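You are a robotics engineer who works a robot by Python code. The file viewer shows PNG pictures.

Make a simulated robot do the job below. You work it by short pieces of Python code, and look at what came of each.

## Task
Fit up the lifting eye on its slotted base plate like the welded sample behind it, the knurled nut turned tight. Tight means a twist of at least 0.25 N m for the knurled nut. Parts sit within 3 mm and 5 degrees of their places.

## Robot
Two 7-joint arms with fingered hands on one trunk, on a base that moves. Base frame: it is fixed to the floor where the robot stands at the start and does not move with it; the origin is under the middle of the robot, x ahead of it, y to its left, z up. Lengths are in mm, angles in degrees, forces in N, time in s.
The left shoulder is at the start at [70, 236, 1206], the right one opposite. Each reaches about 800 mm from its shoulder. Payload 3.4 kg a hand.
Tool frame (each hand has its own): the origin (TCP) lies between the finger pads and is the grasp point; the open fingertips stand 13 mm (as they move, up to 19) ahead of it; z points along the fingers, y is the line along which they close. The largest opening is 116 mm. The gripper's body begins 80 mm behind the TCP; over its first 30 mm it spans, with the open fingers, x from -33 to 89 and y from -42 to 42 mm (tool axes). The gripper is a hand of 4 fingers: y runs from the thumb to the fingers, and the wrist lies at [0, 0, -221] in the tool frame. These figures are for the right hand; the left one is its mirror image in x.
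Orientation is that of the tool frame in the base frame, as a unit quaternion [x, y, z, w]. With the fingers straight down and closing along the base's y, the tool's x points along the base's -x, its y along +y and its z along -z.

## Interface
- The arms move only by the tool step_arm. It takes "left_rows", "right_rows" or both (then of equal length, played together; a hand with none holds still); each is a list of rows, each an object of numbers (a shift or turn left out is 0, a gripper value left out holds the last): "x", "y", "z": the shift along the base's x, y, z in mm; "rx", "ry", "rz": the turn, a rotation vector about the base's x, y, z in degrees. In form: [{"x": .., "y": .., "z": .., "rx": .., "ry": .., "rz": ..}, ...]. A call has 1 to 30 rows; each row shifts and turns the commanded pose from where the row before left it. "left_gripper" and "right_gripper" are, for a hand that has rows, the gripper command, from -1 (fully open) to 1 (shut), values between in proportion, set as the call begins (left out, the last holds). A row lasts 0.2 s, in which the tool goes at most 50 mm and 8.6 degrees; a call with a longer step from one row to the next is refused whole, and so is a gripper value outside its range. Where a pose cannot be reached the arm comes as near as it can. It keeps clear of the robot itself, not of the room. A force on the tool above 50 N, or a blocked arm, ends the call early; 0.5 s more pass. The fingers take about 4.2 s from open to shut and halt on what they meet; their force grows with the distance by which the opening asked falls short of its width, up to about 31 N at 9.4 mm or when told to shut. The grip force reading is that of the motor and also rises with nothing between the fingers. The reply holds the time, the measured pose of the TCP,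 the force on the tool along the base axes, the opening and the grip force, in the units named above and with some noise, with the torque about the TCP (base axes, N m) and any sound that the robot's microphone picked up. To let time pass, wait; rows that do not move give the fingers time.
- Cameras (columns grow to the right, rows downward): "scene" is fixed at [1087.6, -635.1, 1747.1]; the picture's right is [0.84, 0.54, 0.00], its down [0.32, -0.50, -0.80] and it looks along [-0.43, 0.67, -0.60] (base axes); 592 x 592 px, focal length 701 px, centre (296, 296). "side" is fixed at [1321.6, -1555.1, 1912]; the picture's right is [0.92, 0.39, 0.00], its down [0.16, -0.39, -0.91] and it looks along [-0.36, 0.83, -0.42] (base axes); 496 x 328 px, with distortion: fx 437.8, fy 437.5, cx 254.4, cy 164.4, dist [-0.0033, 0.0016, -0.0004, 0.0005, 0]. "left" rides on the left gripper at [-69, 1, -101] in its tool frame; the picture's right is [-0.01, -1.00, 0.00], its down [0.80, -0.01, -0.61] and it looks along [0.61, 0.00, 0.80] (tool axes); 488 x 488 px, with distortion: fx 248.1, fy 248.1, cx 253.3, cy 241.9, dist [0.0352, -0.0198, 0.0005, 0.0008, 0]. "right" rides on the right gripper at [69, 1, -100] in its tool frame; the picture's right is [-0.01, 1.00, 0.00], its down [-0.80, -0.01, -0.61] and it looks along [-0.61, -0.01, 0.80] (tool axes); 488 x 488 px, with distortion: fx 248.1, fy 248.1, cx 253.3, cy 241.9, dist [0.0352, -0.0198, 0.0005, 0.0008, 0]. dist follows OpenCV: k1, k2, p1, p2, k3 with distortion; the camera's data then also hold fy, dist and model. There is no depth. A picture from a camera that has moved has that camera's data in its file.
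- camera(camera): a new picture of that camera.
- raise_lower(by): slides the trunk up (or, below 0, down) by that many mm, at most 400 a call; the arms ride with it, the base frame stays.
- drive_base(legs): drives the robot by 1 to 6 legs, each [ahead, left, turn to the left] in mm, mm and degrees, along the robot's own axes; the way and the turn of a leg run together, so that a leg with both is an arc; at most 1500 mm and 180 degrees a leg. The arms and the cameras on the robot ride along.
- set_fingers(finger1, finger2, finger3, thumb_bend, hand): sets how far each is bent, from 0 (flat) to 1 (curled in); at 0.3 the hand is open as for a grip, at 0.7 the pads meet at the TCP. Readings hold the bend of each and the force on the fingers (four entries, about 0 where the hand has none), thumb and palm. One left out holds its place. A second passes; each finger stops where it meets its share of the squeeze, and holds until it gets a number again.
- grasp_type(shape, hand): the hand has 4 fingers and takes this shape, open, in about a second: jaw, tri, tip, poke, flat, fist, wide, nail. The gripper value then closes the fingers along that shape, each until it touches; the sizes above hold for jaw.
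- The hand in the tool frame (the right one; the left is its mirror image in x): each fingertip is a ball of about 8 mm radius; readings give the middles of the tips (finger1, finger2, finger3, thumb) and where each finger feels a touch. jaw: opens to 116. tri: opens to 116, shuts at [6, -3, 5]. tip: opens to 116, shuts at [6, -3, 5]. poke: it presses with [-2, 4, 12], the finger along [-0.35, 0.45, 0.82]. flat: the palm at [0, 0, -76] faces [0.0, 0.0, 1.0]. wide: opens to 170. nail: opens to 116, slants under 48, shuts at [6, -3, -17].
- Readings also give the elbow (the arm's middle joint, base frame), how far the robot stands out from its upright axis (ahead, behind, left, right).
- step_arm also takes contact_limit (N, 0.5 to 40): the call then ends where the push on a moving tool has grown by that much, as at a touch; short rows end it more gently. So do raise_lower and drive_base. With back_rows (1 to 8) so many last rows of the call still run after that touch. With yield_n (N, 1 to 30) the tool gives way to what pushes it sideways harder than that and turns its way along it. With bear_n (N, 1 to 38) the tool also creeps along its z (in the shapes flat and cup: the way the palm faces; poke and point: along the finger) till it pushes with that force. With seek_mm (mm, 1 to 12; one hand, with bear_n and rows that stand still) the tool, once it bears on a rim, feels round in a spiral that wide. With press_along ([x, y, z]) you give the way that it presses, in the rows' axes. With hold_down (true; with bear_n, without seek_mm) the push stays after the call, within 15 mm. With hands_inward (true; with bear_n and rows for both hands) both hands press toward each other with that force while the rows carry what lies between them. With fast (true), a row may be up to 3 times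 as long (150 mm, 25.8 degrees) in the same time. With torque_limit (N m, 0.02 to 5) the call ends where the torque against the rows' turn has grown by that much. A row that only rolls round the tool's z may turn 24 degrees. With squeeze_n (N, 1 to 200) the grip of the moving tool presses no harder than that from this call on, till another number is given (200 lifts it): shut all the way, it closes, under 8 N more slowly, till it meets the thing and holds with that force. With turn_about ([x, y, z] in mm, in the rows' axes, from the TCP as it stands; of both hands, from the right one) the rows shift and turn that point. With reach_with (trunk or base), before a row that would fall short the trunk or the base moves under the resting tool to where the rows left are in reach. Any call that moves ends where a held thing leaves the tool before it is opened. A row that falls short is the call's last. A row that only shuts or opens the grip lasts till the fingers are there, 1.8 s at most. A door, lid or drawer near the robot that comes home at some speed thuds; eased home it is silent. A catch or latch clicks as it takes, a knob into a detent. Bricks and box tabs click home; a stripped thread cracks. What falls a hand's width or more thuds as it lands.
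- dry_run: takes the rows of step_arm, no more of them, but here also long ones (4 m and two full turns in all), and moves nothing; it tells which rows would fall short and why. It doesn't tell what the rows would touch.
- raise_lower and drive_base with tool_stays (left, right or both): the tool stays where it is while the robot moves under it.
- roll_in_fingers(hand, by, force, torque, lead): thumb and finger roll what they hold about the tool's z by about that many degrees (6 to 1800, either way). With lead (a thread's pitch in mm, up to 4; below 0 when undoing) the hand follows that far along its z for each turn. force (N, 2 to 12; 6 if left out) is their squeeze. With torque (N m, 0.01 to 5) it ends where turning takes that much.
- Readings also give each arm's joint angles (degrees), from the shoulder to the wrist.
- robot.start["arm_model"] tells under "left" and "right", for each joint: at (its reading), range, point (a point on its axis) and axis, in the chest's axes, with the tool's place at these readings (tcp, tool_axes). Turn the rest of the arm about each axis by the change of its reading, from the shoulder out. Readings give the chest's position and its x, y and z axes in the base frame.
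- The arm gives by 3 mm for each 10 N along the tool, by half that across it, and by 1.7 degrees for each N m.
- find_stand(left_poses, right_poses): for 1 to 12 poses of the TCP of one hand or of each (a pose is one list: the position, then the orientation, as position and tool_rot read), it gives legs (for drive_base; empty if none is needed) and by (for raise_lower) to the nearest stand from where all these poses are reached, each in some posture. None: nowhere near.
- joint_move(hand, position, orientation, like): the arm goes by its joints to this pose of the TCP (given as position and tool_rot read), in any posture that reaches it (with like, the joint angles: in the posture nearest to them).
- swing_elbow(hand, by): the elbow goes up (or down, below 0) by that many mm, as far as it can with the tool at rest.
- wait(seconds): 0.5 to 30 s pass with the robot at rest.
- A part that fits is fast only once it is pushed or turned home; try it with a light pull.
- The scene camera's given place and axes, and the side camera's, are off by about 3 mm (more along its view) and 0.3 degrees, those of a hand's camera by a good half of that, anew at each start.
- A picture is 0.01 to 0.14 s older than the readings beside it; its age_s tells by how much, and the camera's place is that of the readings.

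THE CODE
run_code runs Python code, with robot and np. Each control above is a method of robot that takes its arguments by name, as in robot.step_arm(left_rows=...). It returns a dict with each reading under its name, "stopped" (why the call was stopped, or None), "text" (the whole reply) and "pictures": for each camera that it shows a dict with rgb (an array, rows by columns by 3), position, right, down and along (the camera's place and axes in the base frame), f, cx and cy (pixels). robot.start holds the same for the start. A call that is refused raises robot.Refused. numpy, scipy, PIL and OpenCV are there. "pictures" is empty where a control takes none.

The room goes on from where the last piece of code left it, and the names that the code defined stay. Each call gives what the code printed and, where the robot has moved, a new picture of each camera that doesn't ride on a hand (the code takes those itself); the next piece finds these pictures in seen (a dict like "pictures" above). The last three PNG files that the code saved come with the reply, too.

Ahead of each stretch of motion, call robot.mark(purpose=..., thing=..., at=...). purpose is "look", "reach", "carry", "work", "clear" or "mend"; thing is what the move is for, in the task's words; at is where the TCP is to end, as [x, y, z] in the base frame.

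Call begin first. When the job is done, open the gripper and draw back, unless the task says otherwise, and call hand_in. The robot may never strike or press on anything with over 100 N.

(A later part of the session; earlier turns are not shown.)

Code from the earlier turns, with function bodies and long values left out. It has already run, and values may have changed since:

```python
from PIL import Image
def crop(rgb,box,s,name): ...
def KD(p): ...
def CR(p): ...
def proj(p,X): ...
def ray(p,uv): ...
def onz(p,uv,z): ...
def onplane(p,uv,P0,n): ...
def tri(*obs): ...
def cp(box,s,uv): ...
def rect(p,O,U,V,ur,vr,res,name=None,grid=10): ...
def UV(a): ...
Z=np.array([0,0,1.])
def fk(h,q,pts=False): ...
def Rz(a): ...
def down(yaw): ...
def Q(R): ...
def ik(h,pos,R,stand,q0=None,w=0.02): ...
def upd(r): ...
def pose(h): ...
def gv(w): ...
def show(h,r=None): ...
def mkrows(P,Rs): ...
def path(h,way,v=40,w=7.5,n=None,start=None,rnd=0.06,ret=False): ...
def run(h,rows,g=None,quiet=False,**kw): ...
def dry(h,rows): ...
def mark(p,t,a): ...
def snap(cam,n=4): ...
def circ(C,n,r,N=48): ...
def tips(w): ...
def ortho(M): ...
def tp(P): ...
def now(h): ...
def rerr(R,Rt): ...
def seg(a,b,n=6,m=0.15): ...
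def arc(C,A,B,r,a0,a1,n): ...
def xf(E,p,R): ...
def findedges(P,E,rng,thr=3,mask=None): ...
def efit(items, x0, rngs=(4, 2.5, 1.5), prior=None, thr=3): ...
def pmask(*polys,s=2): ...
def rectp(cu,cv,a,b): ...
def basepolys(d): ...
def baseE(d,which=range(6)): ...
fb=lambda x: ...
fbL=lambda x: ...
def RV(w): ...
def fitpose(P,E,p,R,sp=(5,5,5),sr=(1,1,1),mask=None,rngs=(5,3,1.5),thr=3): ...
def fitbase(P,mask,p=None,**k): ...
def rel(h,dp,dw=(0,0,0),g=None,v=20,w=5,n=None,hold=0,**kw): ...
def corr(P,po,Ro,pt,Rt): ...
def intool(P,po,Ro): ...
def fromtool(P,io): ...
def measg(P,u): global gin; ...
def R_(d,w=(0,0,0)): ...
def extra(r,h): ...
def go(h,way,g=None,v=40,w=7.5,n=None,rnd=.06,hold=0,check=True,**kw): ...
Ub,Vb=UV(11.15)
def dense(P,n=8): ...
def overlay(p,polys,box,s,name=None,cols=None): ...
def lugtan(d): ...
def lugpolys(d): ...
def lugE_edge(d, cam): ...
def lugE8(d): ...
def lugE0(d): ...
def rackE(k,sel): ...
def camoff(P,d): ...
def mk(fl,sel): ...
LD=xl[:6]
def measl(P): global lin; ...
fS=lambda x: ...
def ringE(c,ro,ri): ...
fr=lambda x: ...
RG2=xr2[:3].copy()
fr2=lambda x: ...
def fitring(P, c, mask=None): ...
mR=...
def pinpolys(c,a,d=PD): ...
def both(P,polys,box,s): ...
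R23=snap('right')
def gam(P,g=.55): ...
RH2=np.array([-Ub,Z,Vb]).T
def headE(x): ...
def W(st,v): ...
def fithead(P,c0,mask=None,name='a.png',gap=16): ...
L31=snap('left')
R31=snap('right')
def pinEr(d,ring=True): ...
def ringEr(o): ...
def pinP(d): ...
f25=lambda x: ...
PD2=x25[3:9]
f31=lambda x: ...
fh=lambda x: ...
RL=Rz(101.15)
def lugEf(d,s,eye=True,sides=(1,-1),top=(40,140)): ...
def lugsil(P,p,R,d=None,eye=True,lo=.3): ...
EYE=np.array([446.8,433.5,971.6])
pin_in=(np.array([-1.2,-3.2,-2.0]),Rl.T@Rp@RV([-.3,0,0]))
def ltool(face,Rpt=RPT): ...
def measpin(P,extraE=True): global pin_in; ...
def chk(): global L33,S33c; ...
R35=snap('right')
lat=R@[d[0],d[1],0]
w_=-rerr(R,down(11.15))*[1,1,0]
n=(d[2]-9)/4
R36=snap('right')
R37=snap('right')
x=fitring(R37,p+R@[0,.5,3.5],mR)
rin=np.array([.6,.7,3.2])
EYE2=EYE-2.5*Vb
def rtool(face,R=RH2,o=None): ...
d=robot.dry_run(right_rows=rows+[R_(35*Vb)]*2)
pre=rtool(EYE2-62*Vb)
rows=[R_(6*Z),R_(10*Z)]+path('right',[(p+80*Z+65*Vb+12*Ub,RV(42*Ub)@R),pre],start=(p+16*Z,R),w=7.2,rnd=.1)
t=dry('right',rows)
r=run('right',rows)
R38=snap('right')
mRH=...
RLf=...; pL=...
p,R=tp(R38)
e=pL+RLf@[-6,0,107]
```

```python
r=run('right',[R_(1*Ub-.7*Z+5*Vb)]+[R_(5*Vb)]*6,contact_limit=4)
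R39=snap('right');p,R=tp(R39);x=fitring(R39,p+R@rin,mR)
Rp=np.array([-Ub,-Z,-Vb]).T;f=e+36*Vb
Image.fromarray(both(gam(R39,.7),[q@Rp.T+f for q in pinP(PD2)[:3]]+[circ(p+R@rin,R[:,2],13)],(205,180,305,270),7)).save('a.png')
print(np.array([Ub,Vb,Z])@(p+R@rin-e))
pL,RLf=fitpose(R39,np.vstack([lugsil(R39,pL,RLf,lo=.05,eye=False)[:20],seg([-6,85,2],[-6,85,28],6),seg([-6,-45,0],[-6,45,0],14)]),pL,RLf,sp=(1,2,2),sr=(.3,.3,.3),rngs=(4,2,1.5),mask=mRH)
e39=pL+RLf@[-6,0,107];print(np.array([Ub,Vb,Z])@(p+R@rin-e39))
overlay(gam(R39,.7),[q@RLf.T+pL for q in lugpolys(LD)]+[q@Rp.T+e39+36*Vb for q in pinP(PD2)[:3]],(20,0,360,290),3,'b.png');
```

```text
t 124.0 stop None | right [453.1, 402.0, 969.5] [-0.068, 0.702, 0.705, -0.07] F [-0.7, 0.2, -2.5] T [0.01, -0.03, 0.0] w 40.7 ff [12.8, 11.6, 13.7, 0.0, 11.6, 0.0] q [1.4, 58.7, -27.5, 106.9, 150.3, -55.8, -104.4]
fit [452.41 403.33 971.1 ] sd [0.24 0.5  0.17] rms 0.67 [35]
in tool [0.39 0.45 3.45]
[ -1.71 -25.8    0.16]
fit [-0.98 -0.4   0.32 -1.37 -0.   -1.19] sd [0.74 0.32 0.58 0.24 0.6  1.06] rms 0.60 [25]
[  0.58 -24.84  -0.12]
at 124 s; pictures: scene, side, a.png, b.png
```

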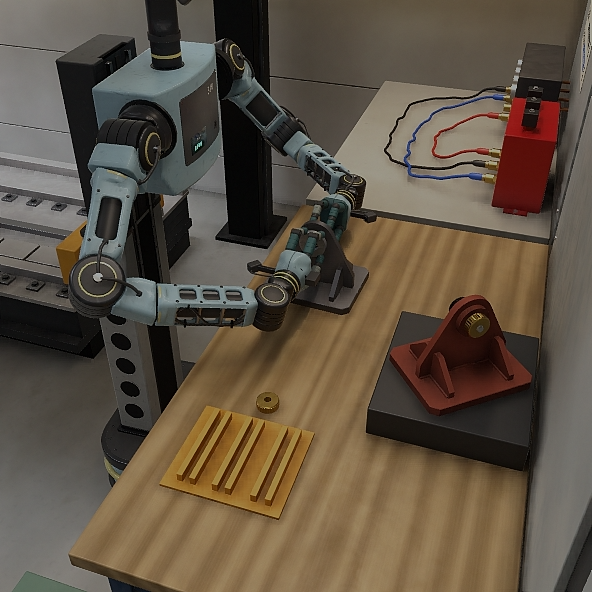

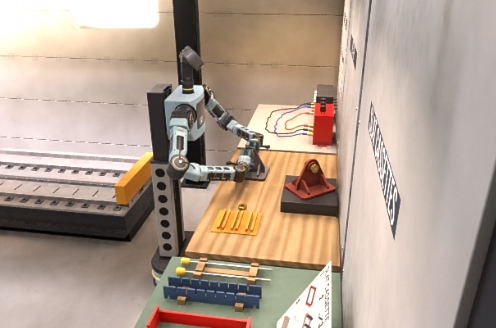

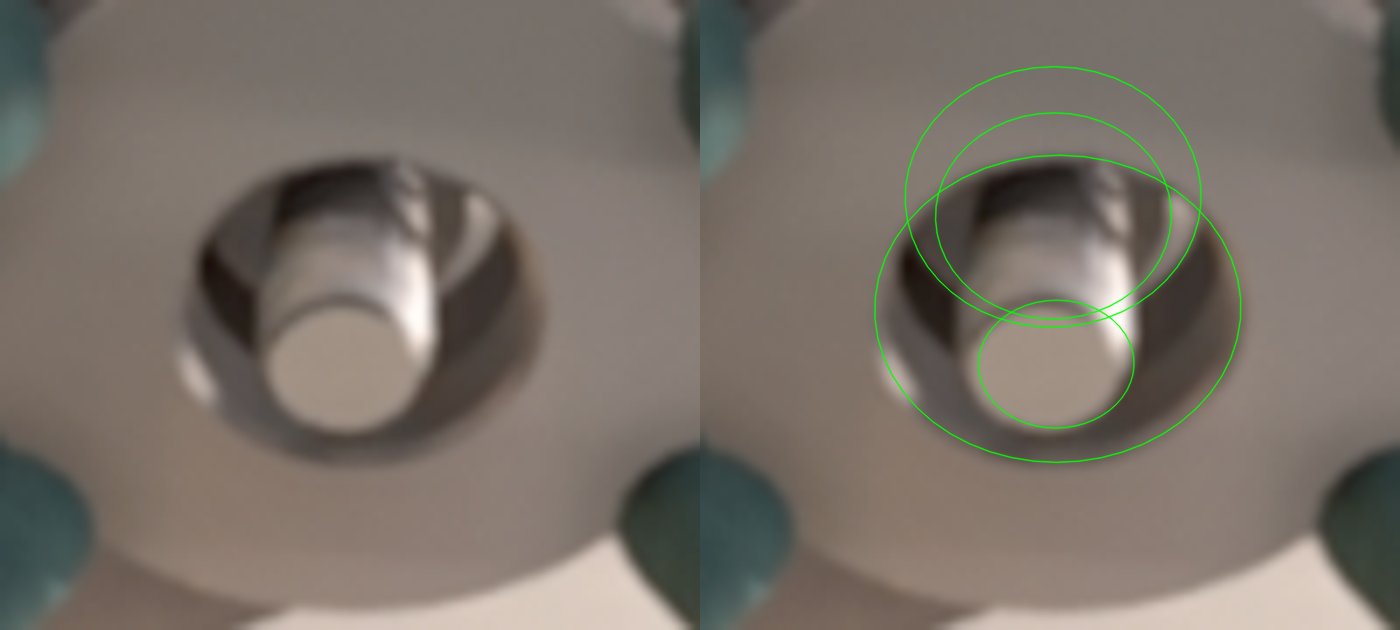

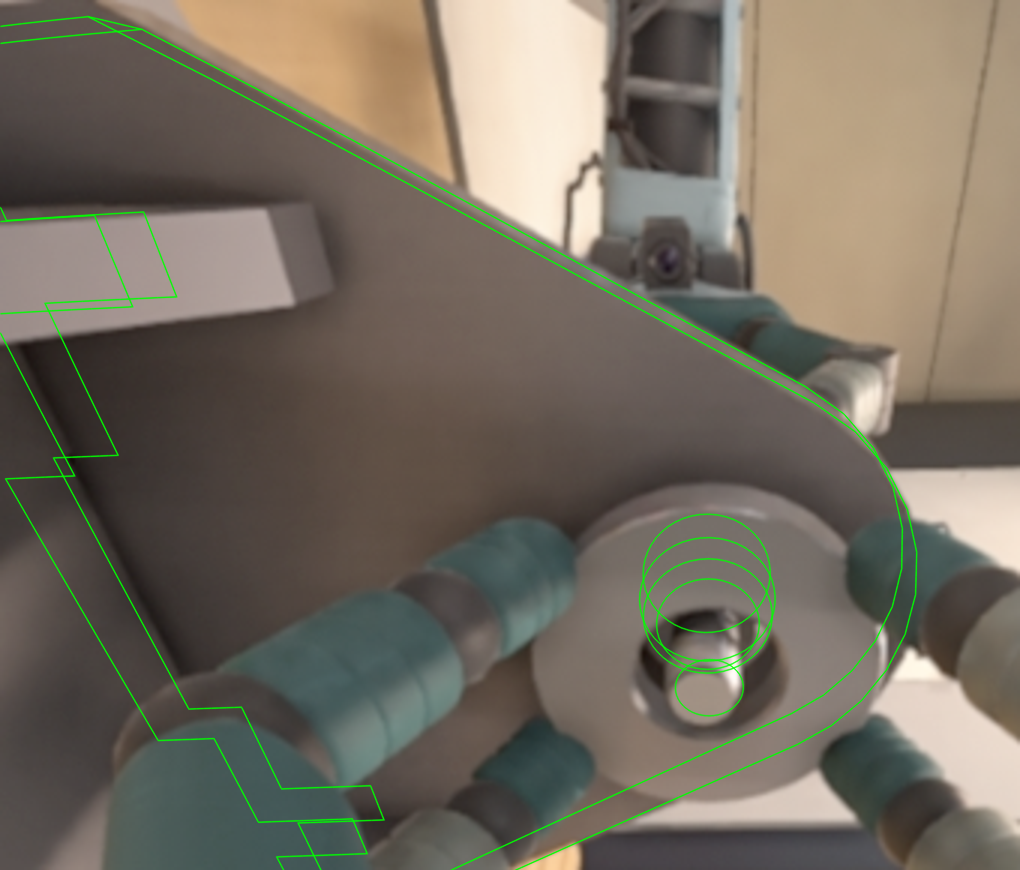

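```python
r=run('right',[R_(1*Ub-.3*Z+2*Vb),R_(.6*Ub-.3*Z+2*Vb)]+[R_(2*Vb)]*6+[R_(1.5*Vb)]*4,contact_limit=6);extra(r,'right');show('left');print(r.get('right_touch'))
R40=snap('right');p,R=tp(R40)
Image.fromarray(both(gam(R40,.7),[q@Rp.T+f for q in pinP(PD2)[:3]]+[circ(p+R@rin,R[:,2],13)],(185,150,325,290),5)).save('a.png')
print(np.array([Ub,Vb,Z])@(p+R@rin-e))
L40=snap('left');crop(gam(L40,.7)['rgb'],(20,0,360,290),3,'b.png')
```

```text
t 126.4 stop stopped in row 9 (right hand): the force on the tool changed by as much as was asked; the commanded pose now lies on the row's line, as far along as the tool got | right [452.2, 414.4, 969.4] [-0.069, 0.702, 0.705, -0.071] F [-1.1, -0.2, -1.5] T [-0.02, 0.01, -0.01] w 40.7 ff [13.2, 11.6, 13.8, 0.0, 12.3, 0.1] q [-0.5, 52.9, -23.3, 107.2, 142.5, -56.6, -99.0]
    stopped in row 9 (right hand): the force on the tool changed by as much as was asked; the commanded pose now lies on the row's line, as far along as the tool got
t 126.4 stop stopped in row 9 (right hand): the force on the tool changed by as much as was asked; the commanded pose now lies on the row's line, as far along as the tool got | left [439.8, 461.0, 967.5] [0.076, -0.682, 0.724, -0.076] F [1.6, 0.4, -0.2] T [0.07, 0.02, 0.02] w 23.6 ff [24.8, 21.4, 18.7, 0.0, 22.2, 0.0] q [24.6, 32.6, -51.4, 95.9, -44.2, 49.9, -96.0]
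[[16.4, 24.3, 4.3], [-14.4, 23.9, 4.5], [-17.2, -23.6, 4.3], [15.3, -22.8, 3.9]]
[ -0.64 -13.52  -1.31]
at 126 s; pictures: scene, side, a.png, b.png
```

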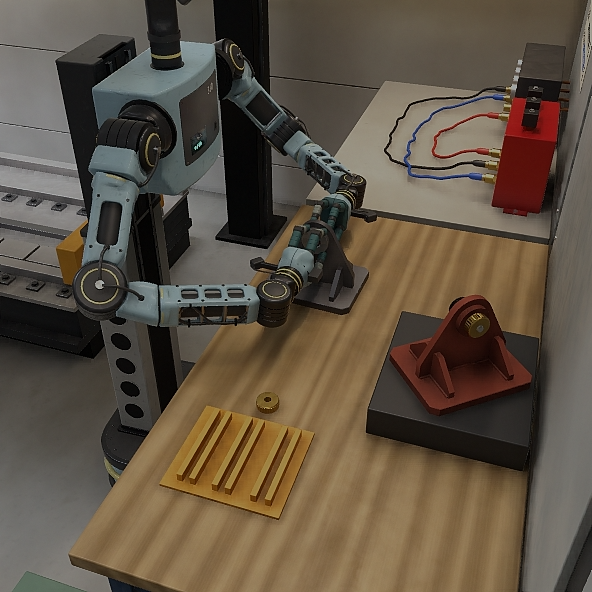

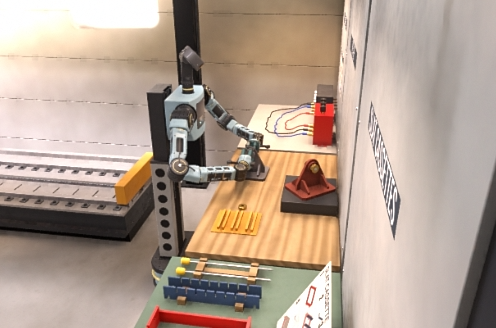

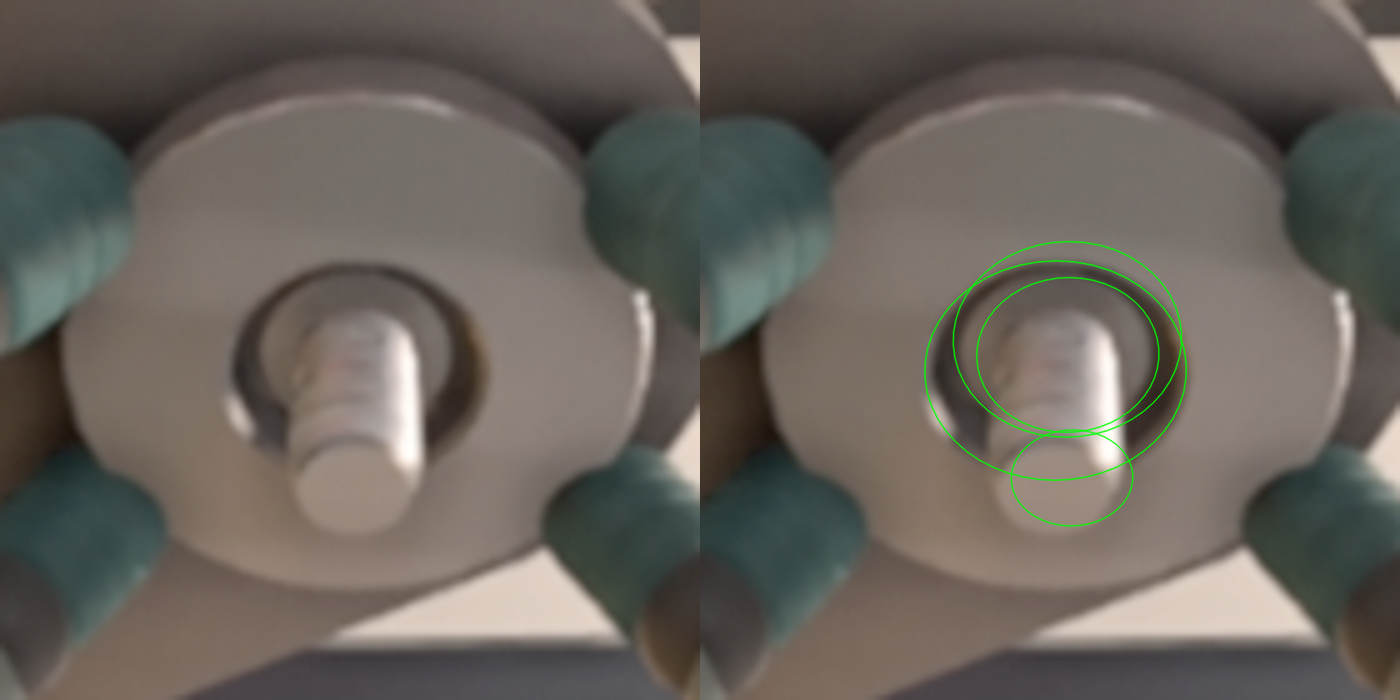

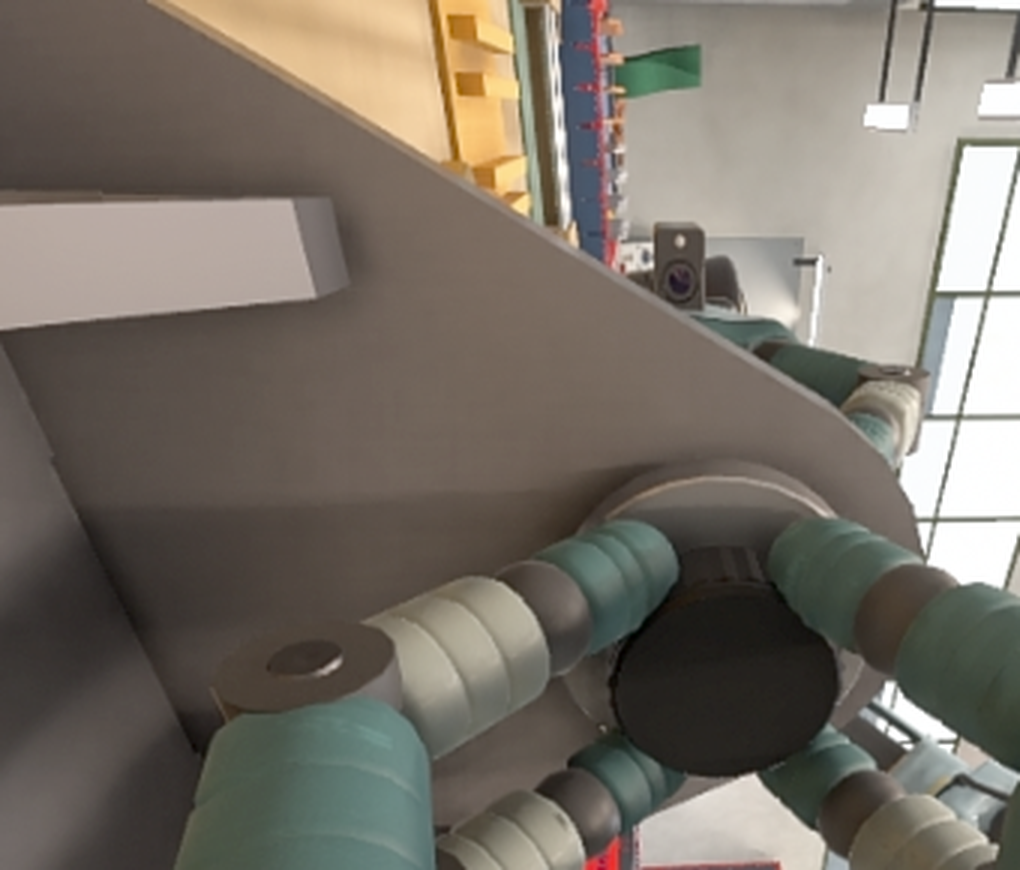

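```python
r=run('right',[R_(1.2*Vb)]*8,contact_limit=9);extra(r,'right');show('left');print(r.get('right_touch'))
R41=snap('right');p,R=tp(R41)
Image.fromarray(np.hstack([overlay(gam(P,.7),[],(185,130,325,290),5) for P in (R40,R41)])).save('a.png')
print(np.array([Ub,Vb,Z])@(p+R@rin-e))
L41=snap('left');crop(gam(L41,.7)['rgb'],(20,0,360,290),3,'b.png')
```

```text
t 128.1 stop stopped in row 6 (right hand): the force on the tool changed by as much as was asked; the commanded pose now lies on the row's line, as far along as the tool got | right [450.7, 415.0, 970.3] [-0.068, 0.704, 0.704, -0.071] F [-0.7, -1.4, 0.1] T [-0.03, 0.0, -0.03] w 40.7 ff [13.3, 11.8, 16.4, 0.1, 12.0, 0.1] q [-0.5, 52.8, -23.2, 107.4, 142.1, -56.4, -98.6]
    stopped in row 6 (right hand): the force on the tool changed by as much as was asked; the commanded pose now lies on the row's line, as far along as the tool got
t 128.1 stop stopped in row 6 (right hand): the force on the tool changed by as much as was asked; the commanded pose now lies on the row's line, as far along as the tool got | left [439.6, 461.8, 966.7] [0.076, -0.681, 0.724, -0.076] F [0.8, 0.2, 0.3] T [0.05, 0.02, 0.04] w 23.5 ff [24.4, 21.1, 19.1, 0.1, 21.8, 0.0] q [24.5, 32.6, -51.3, 95.8, -44.1, 50.1, -96.1]
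[[16.6, 24.5, 4.2], [-15.6, 24.1, 4.6], [-17.0, -23.8, 5.5], [15.0, -23.2, 4.0]]
[  0.07 -11.06   0.22]
at 128 s; pictures: scene, side, a.png, b.png
```

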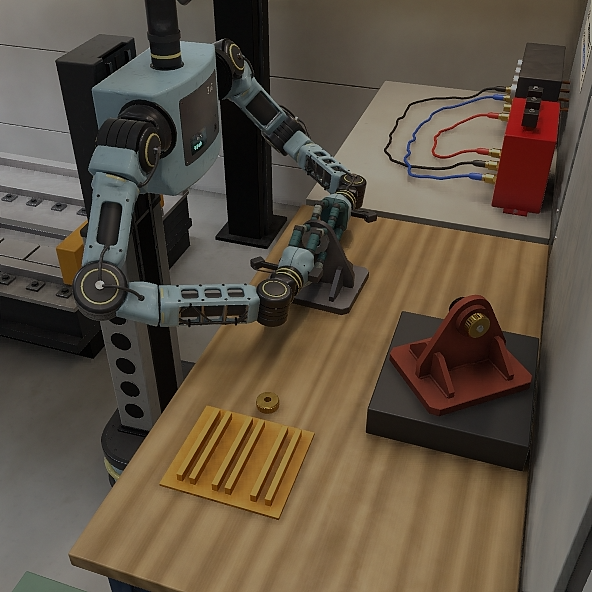

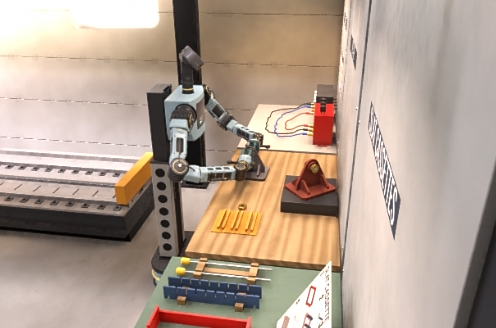

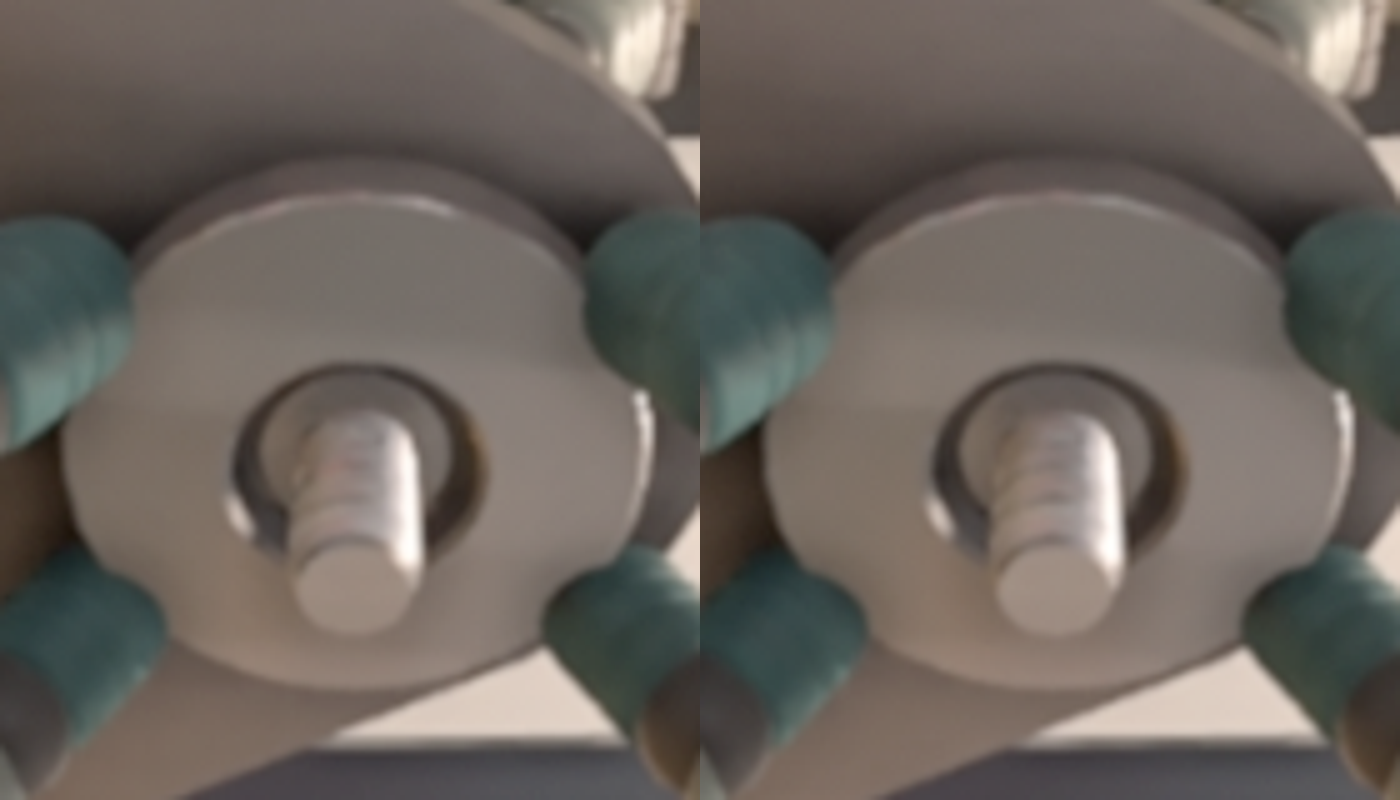

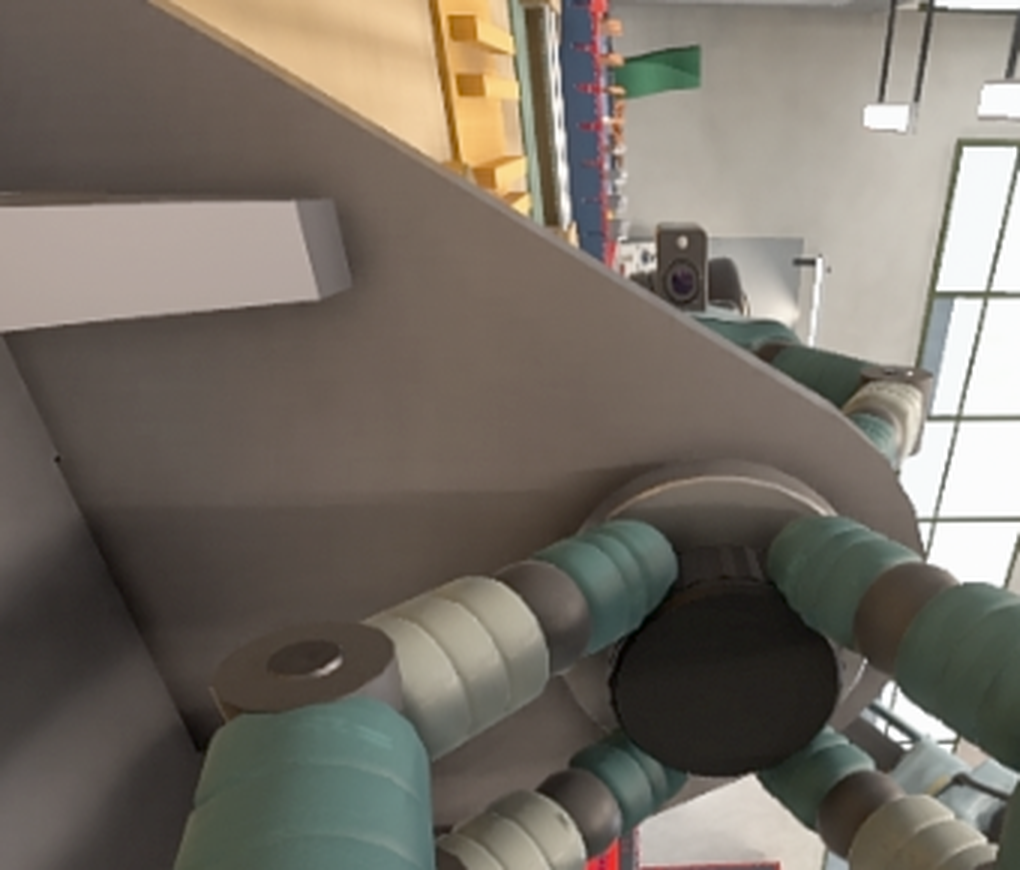

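```python
R41=snap('right',10);L41=snap('left',6);S41=snap('scene',10);D41=snap('side',10)
for a,b in [(L31,R31),(L40,R40),(L41,R41)]: print(np.array([Ub,Vb,Z])@(tp(a)[0]-tp(b)[0]))
p,R=tp(R41);c=p+R@rin
polys=[];cols=[]
for gap,col in [(0,(0,255,0)),(4,(255,0,0))]:
    o=c+(14+gap)*Vb-107*Z
    q=lugpolys(LD);polys+=[q[1]@RL.T+o];cols+=[col]
overlay(gam(R41,.7),polys,(0,0,360,290),3,'a.png',cols)
crop(gam(S41,.55)['rgb'],(285,210,345,275),15,'b.png')
def stretch(im,lo,hi): return np.clip((im.astype(float)-lo)/(hi-lo)*255,0,255).astype(np.uint8)
ims=[]
for P in (R23,R41):
    p_,R_t=tp(P);ims.append(stretch(rect(gam(P,.6),p_+R_t@[.4,.6,3.3],R_t[:,1],-R_t[:,0],(-17,17),(-17,24),.05,grid=4),30,210))
Image.fromarray(np.hstack(ims)).save('c.png')
```

```text
[-20.77  39.22  -2.03]
[-2.44 51.8  -2.31]
[-3.01 49.82 -4.09]
at 128 s; pictures: a.png, b.png, c.png
```

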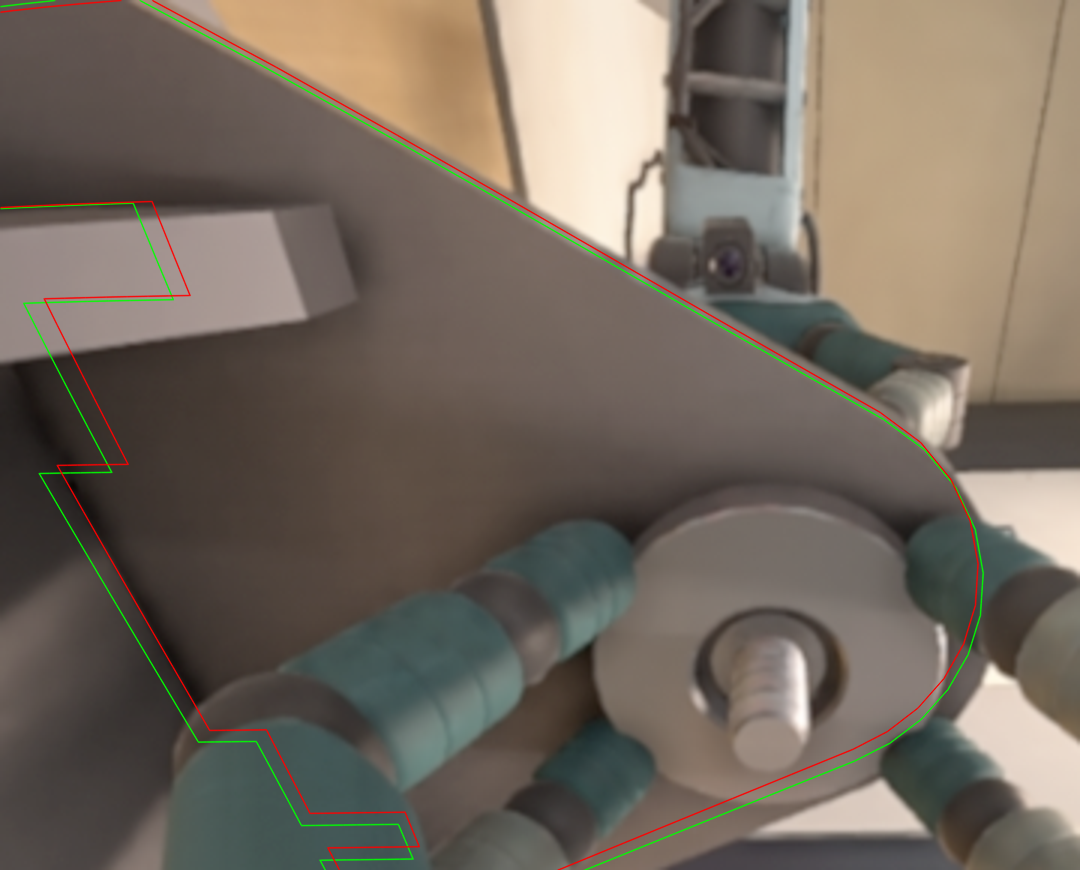

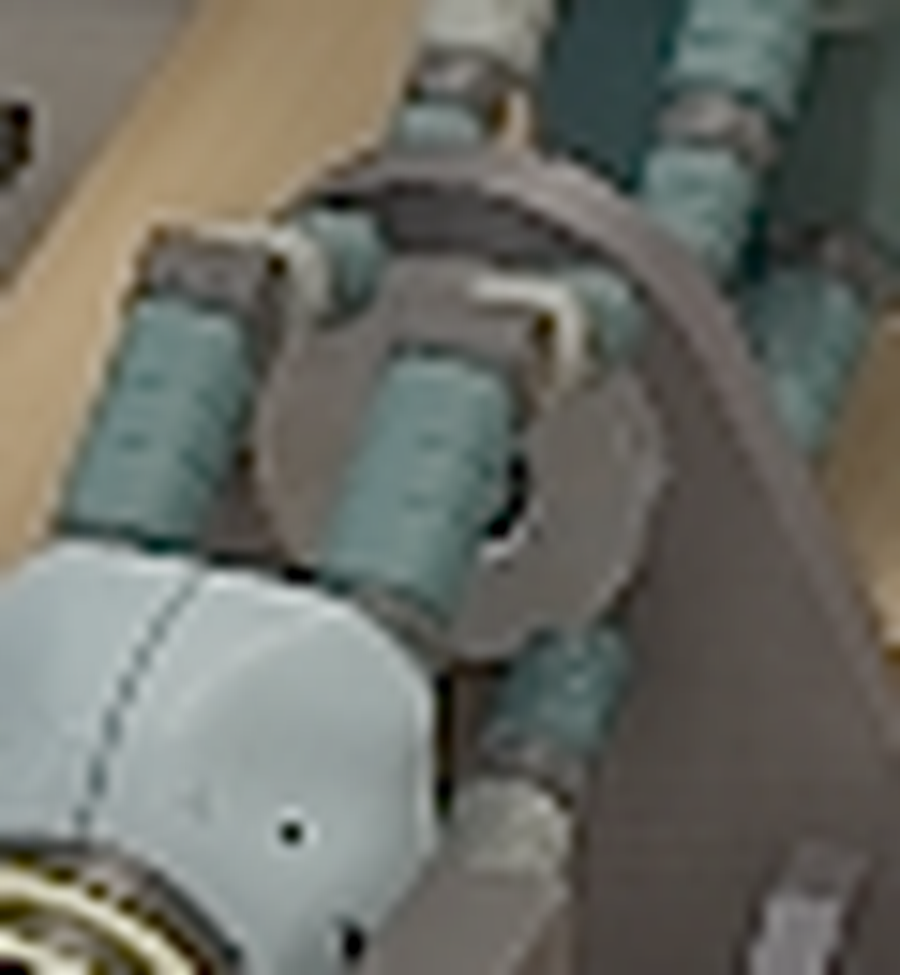

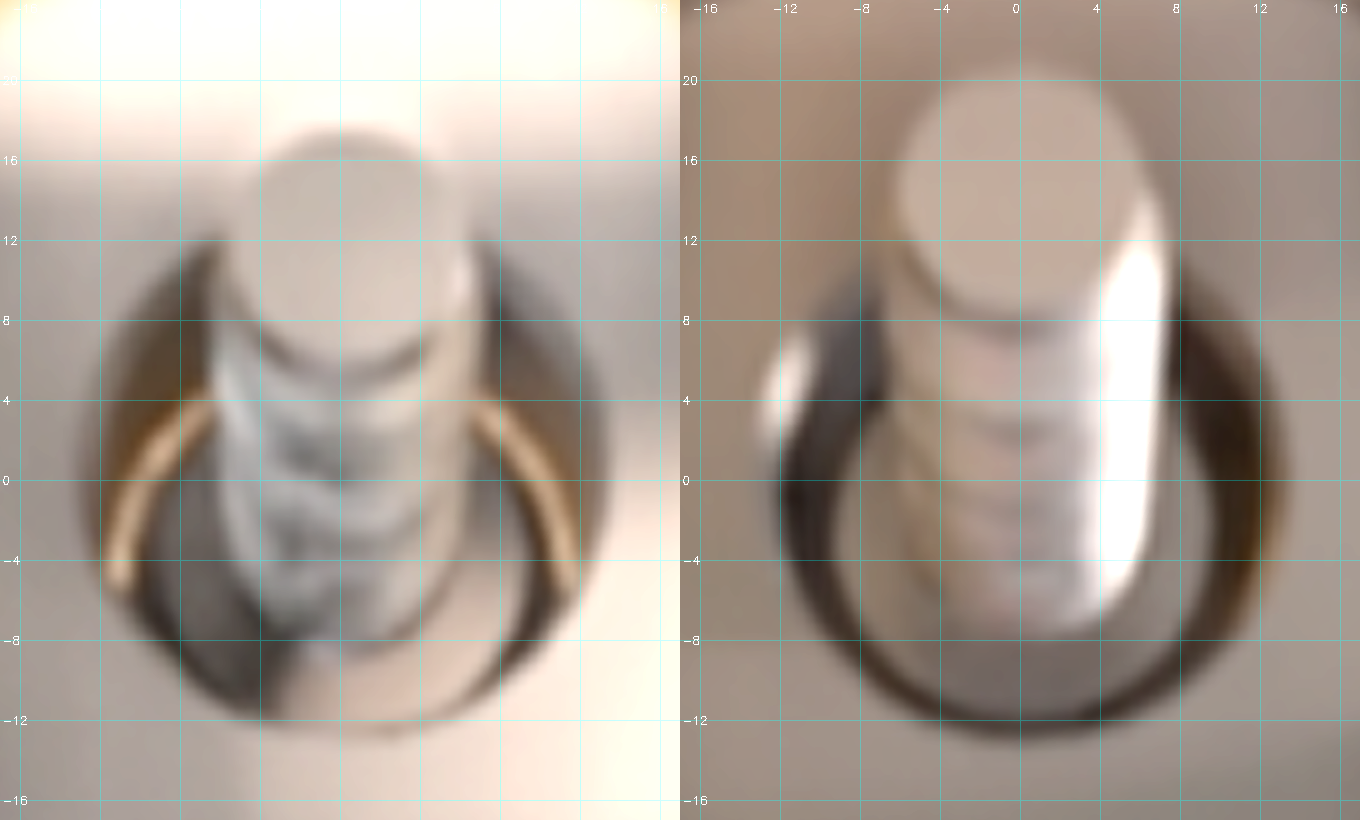

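```python
mR2=pmask([(0,976),(100,480),(180,440),(340,340),(420,340),(470,315),(560,315),(610,340),(680,335),(850,420),(940,470),(976,976),(680,976),(640,570),(590,530),(570,500),(520,500),(440,490),(440,520),(350,640),(350,976)])
def fitlug(P,eye,mask,lean=0,sel=None):
    R0_=RL@RV([0,lean,0]);E=lugsil(P,eye-R0_@[0,0,107],R0_,lo=.05,eye=False);E[:,2]-=107
    if sel is not None: E=E[sel]
    e_,R_l=fitpose(P,E,eye,R0_,sp=(5,3,3),sr=(.3,1.,.3),rngs=(3,2,1.2),mask=mask)
    return e_,R_l
e_,R_l=fitlug(R41,c+18*Vb,mR2);print('ring back - eye centre',np.array([Ub,Vb,Z])@(c-e_))
overlay(gam(R41,.7),[(q-[0,0,107])@R_l.T+e_ for q in lugpolys(LD)[:2]],(0,0,360,320),3,'a.png')
pl,Rl=tp(L41);fl=pl+Rl@pin_in[0]
e2,R_l2=fitlug(L41,fl-30*Vb,pmask([(0,976),(120,640),(175,430),(280,400),(420,335),(470,308),(540,300),(600,335),(700,375),(860,450),(976,976),(640,976),(600,540),(545,525),(490,525),(440,560),(380,640),(380,976)]));print('head face - eye centre',np.array([Ub,Vb,Z])@(fl-e2))
overlay(gam(L41,.7),[(q-[0,0,107])@R_l2.T+e2 for q in lugpolys(LD)[:2]],(0,0,360,320),3,'b.png');
```

```text
fit [-5.    2.92 -1.37 -0.26  0.17 -0.  ] sd [0.96 0.54 0.64 0.1  0.39 0.29] rms 0.23 [24]
ring back - eye centre [  2.92 -13.     1.37]
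fit [-2.05 -0.5   0.38 -0.1  -2.39 -0.09] sd [0.81 0.32 0.38 0.12 1.49 0.31] rms 0.27 [21]
head face - eye centre [-0.5  32.05 -0.38]
at 128 s; pictures: a.png, b.png
```

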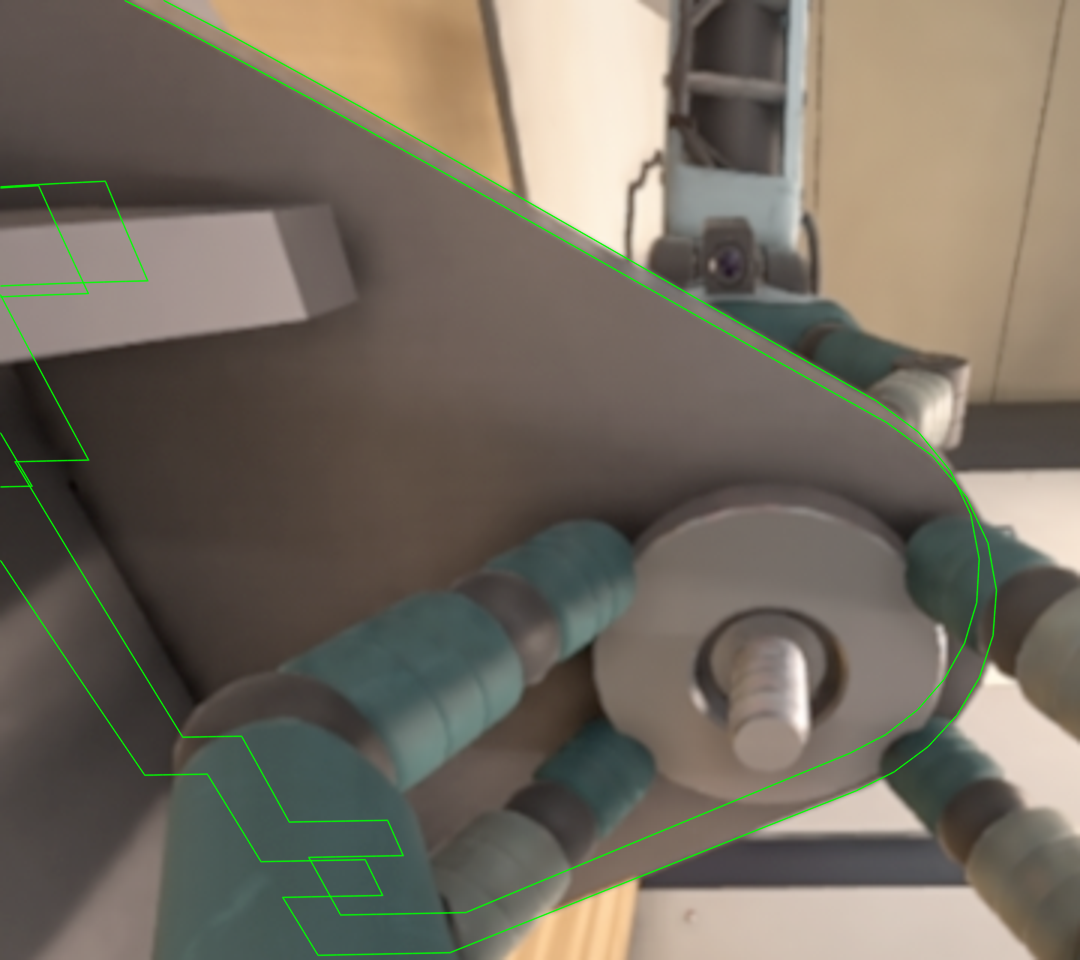

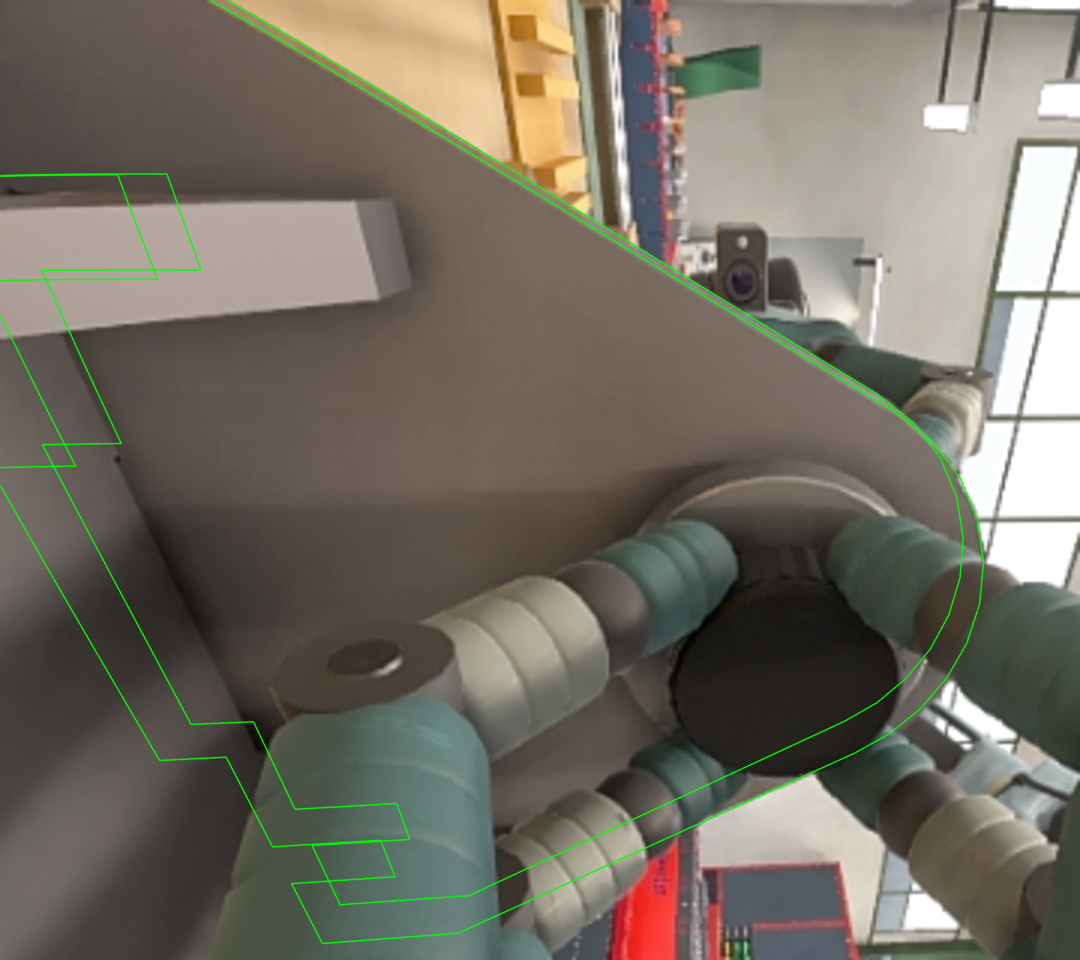

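```python
mark('work','second cheek ring',tp(R41)[0]+3*Vb)
r=run('right',[{'x':0.}]*7,bear_n=8);extra(r,'right');show('left');print(r.get('right_touch'),r.get('left_mean force'))
R42=snap('right',8);p,R=tp(R42);L42=snap('left')
ims=[]
for P in (R41,R42):
    p_,R_t=tp(P);ims.append(stretch(rect(gam(P,.6),p_+R_t@[.4,.6,3.3],R_t[:,1],-R_t[:,0],(-17,17),(-17,24),.05,grid=4),30,210))
Image.fromarray(np.hstack(ims)).save('a.png')
def anag(A,B,box,s):
    a=overlay(gam(A,.6),[],box,s).mean(2);b=overlay(gam(B,.6),[],box,s).mean(2);return np.dstack([a,b,b]).astype(np.uint8)
Image.fromarray(anag(R41,R42,(0,0,360,320),3)).save('b.png');Image.fromarray(anag(L41,L42,(0,0,360,320),3)).save('c.png')
```

```text
t 130.2 stop None | right [450.6, 416.6, 970.2] [-0.068, 0.705, 0.702, -0.071] F [-2.6, -7.7, -1.2] T [-0.27, 0.02, -0.13] w 40.7 ff [13.7, 11.6, 22.0, 0.1, 12.2, 0.1] q [-0.2, 52.7, -23.4, 107.6, 141.7, -56.0, -98.2]
   mean F [-0.39, -6.11, -0.74]
t 130.2 stop None | left [439.2, 463.3, 967.4] [0.076, -0.682, 0.724, -0.076] F [0.4, 3.4, 0.2] T [0.03, -0.01, 0.0] w 23.6 ff [24.8, 22.9, 20.3, 0.0, 23.5, 0.0] q [24.5, 32.7, -51.1, 95.7, -44.0, 50.3, -96.2]
[[16.5, 24.0, 3.9], [-15.0, 23.5, 3.3], [-16.6, -25.7, 6.4], [15.1, -22.9, 4.2]] [0.16, 2.34, 0.01]
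at 130 s; pictures: scene, side, a.png, b.png, c.png
```

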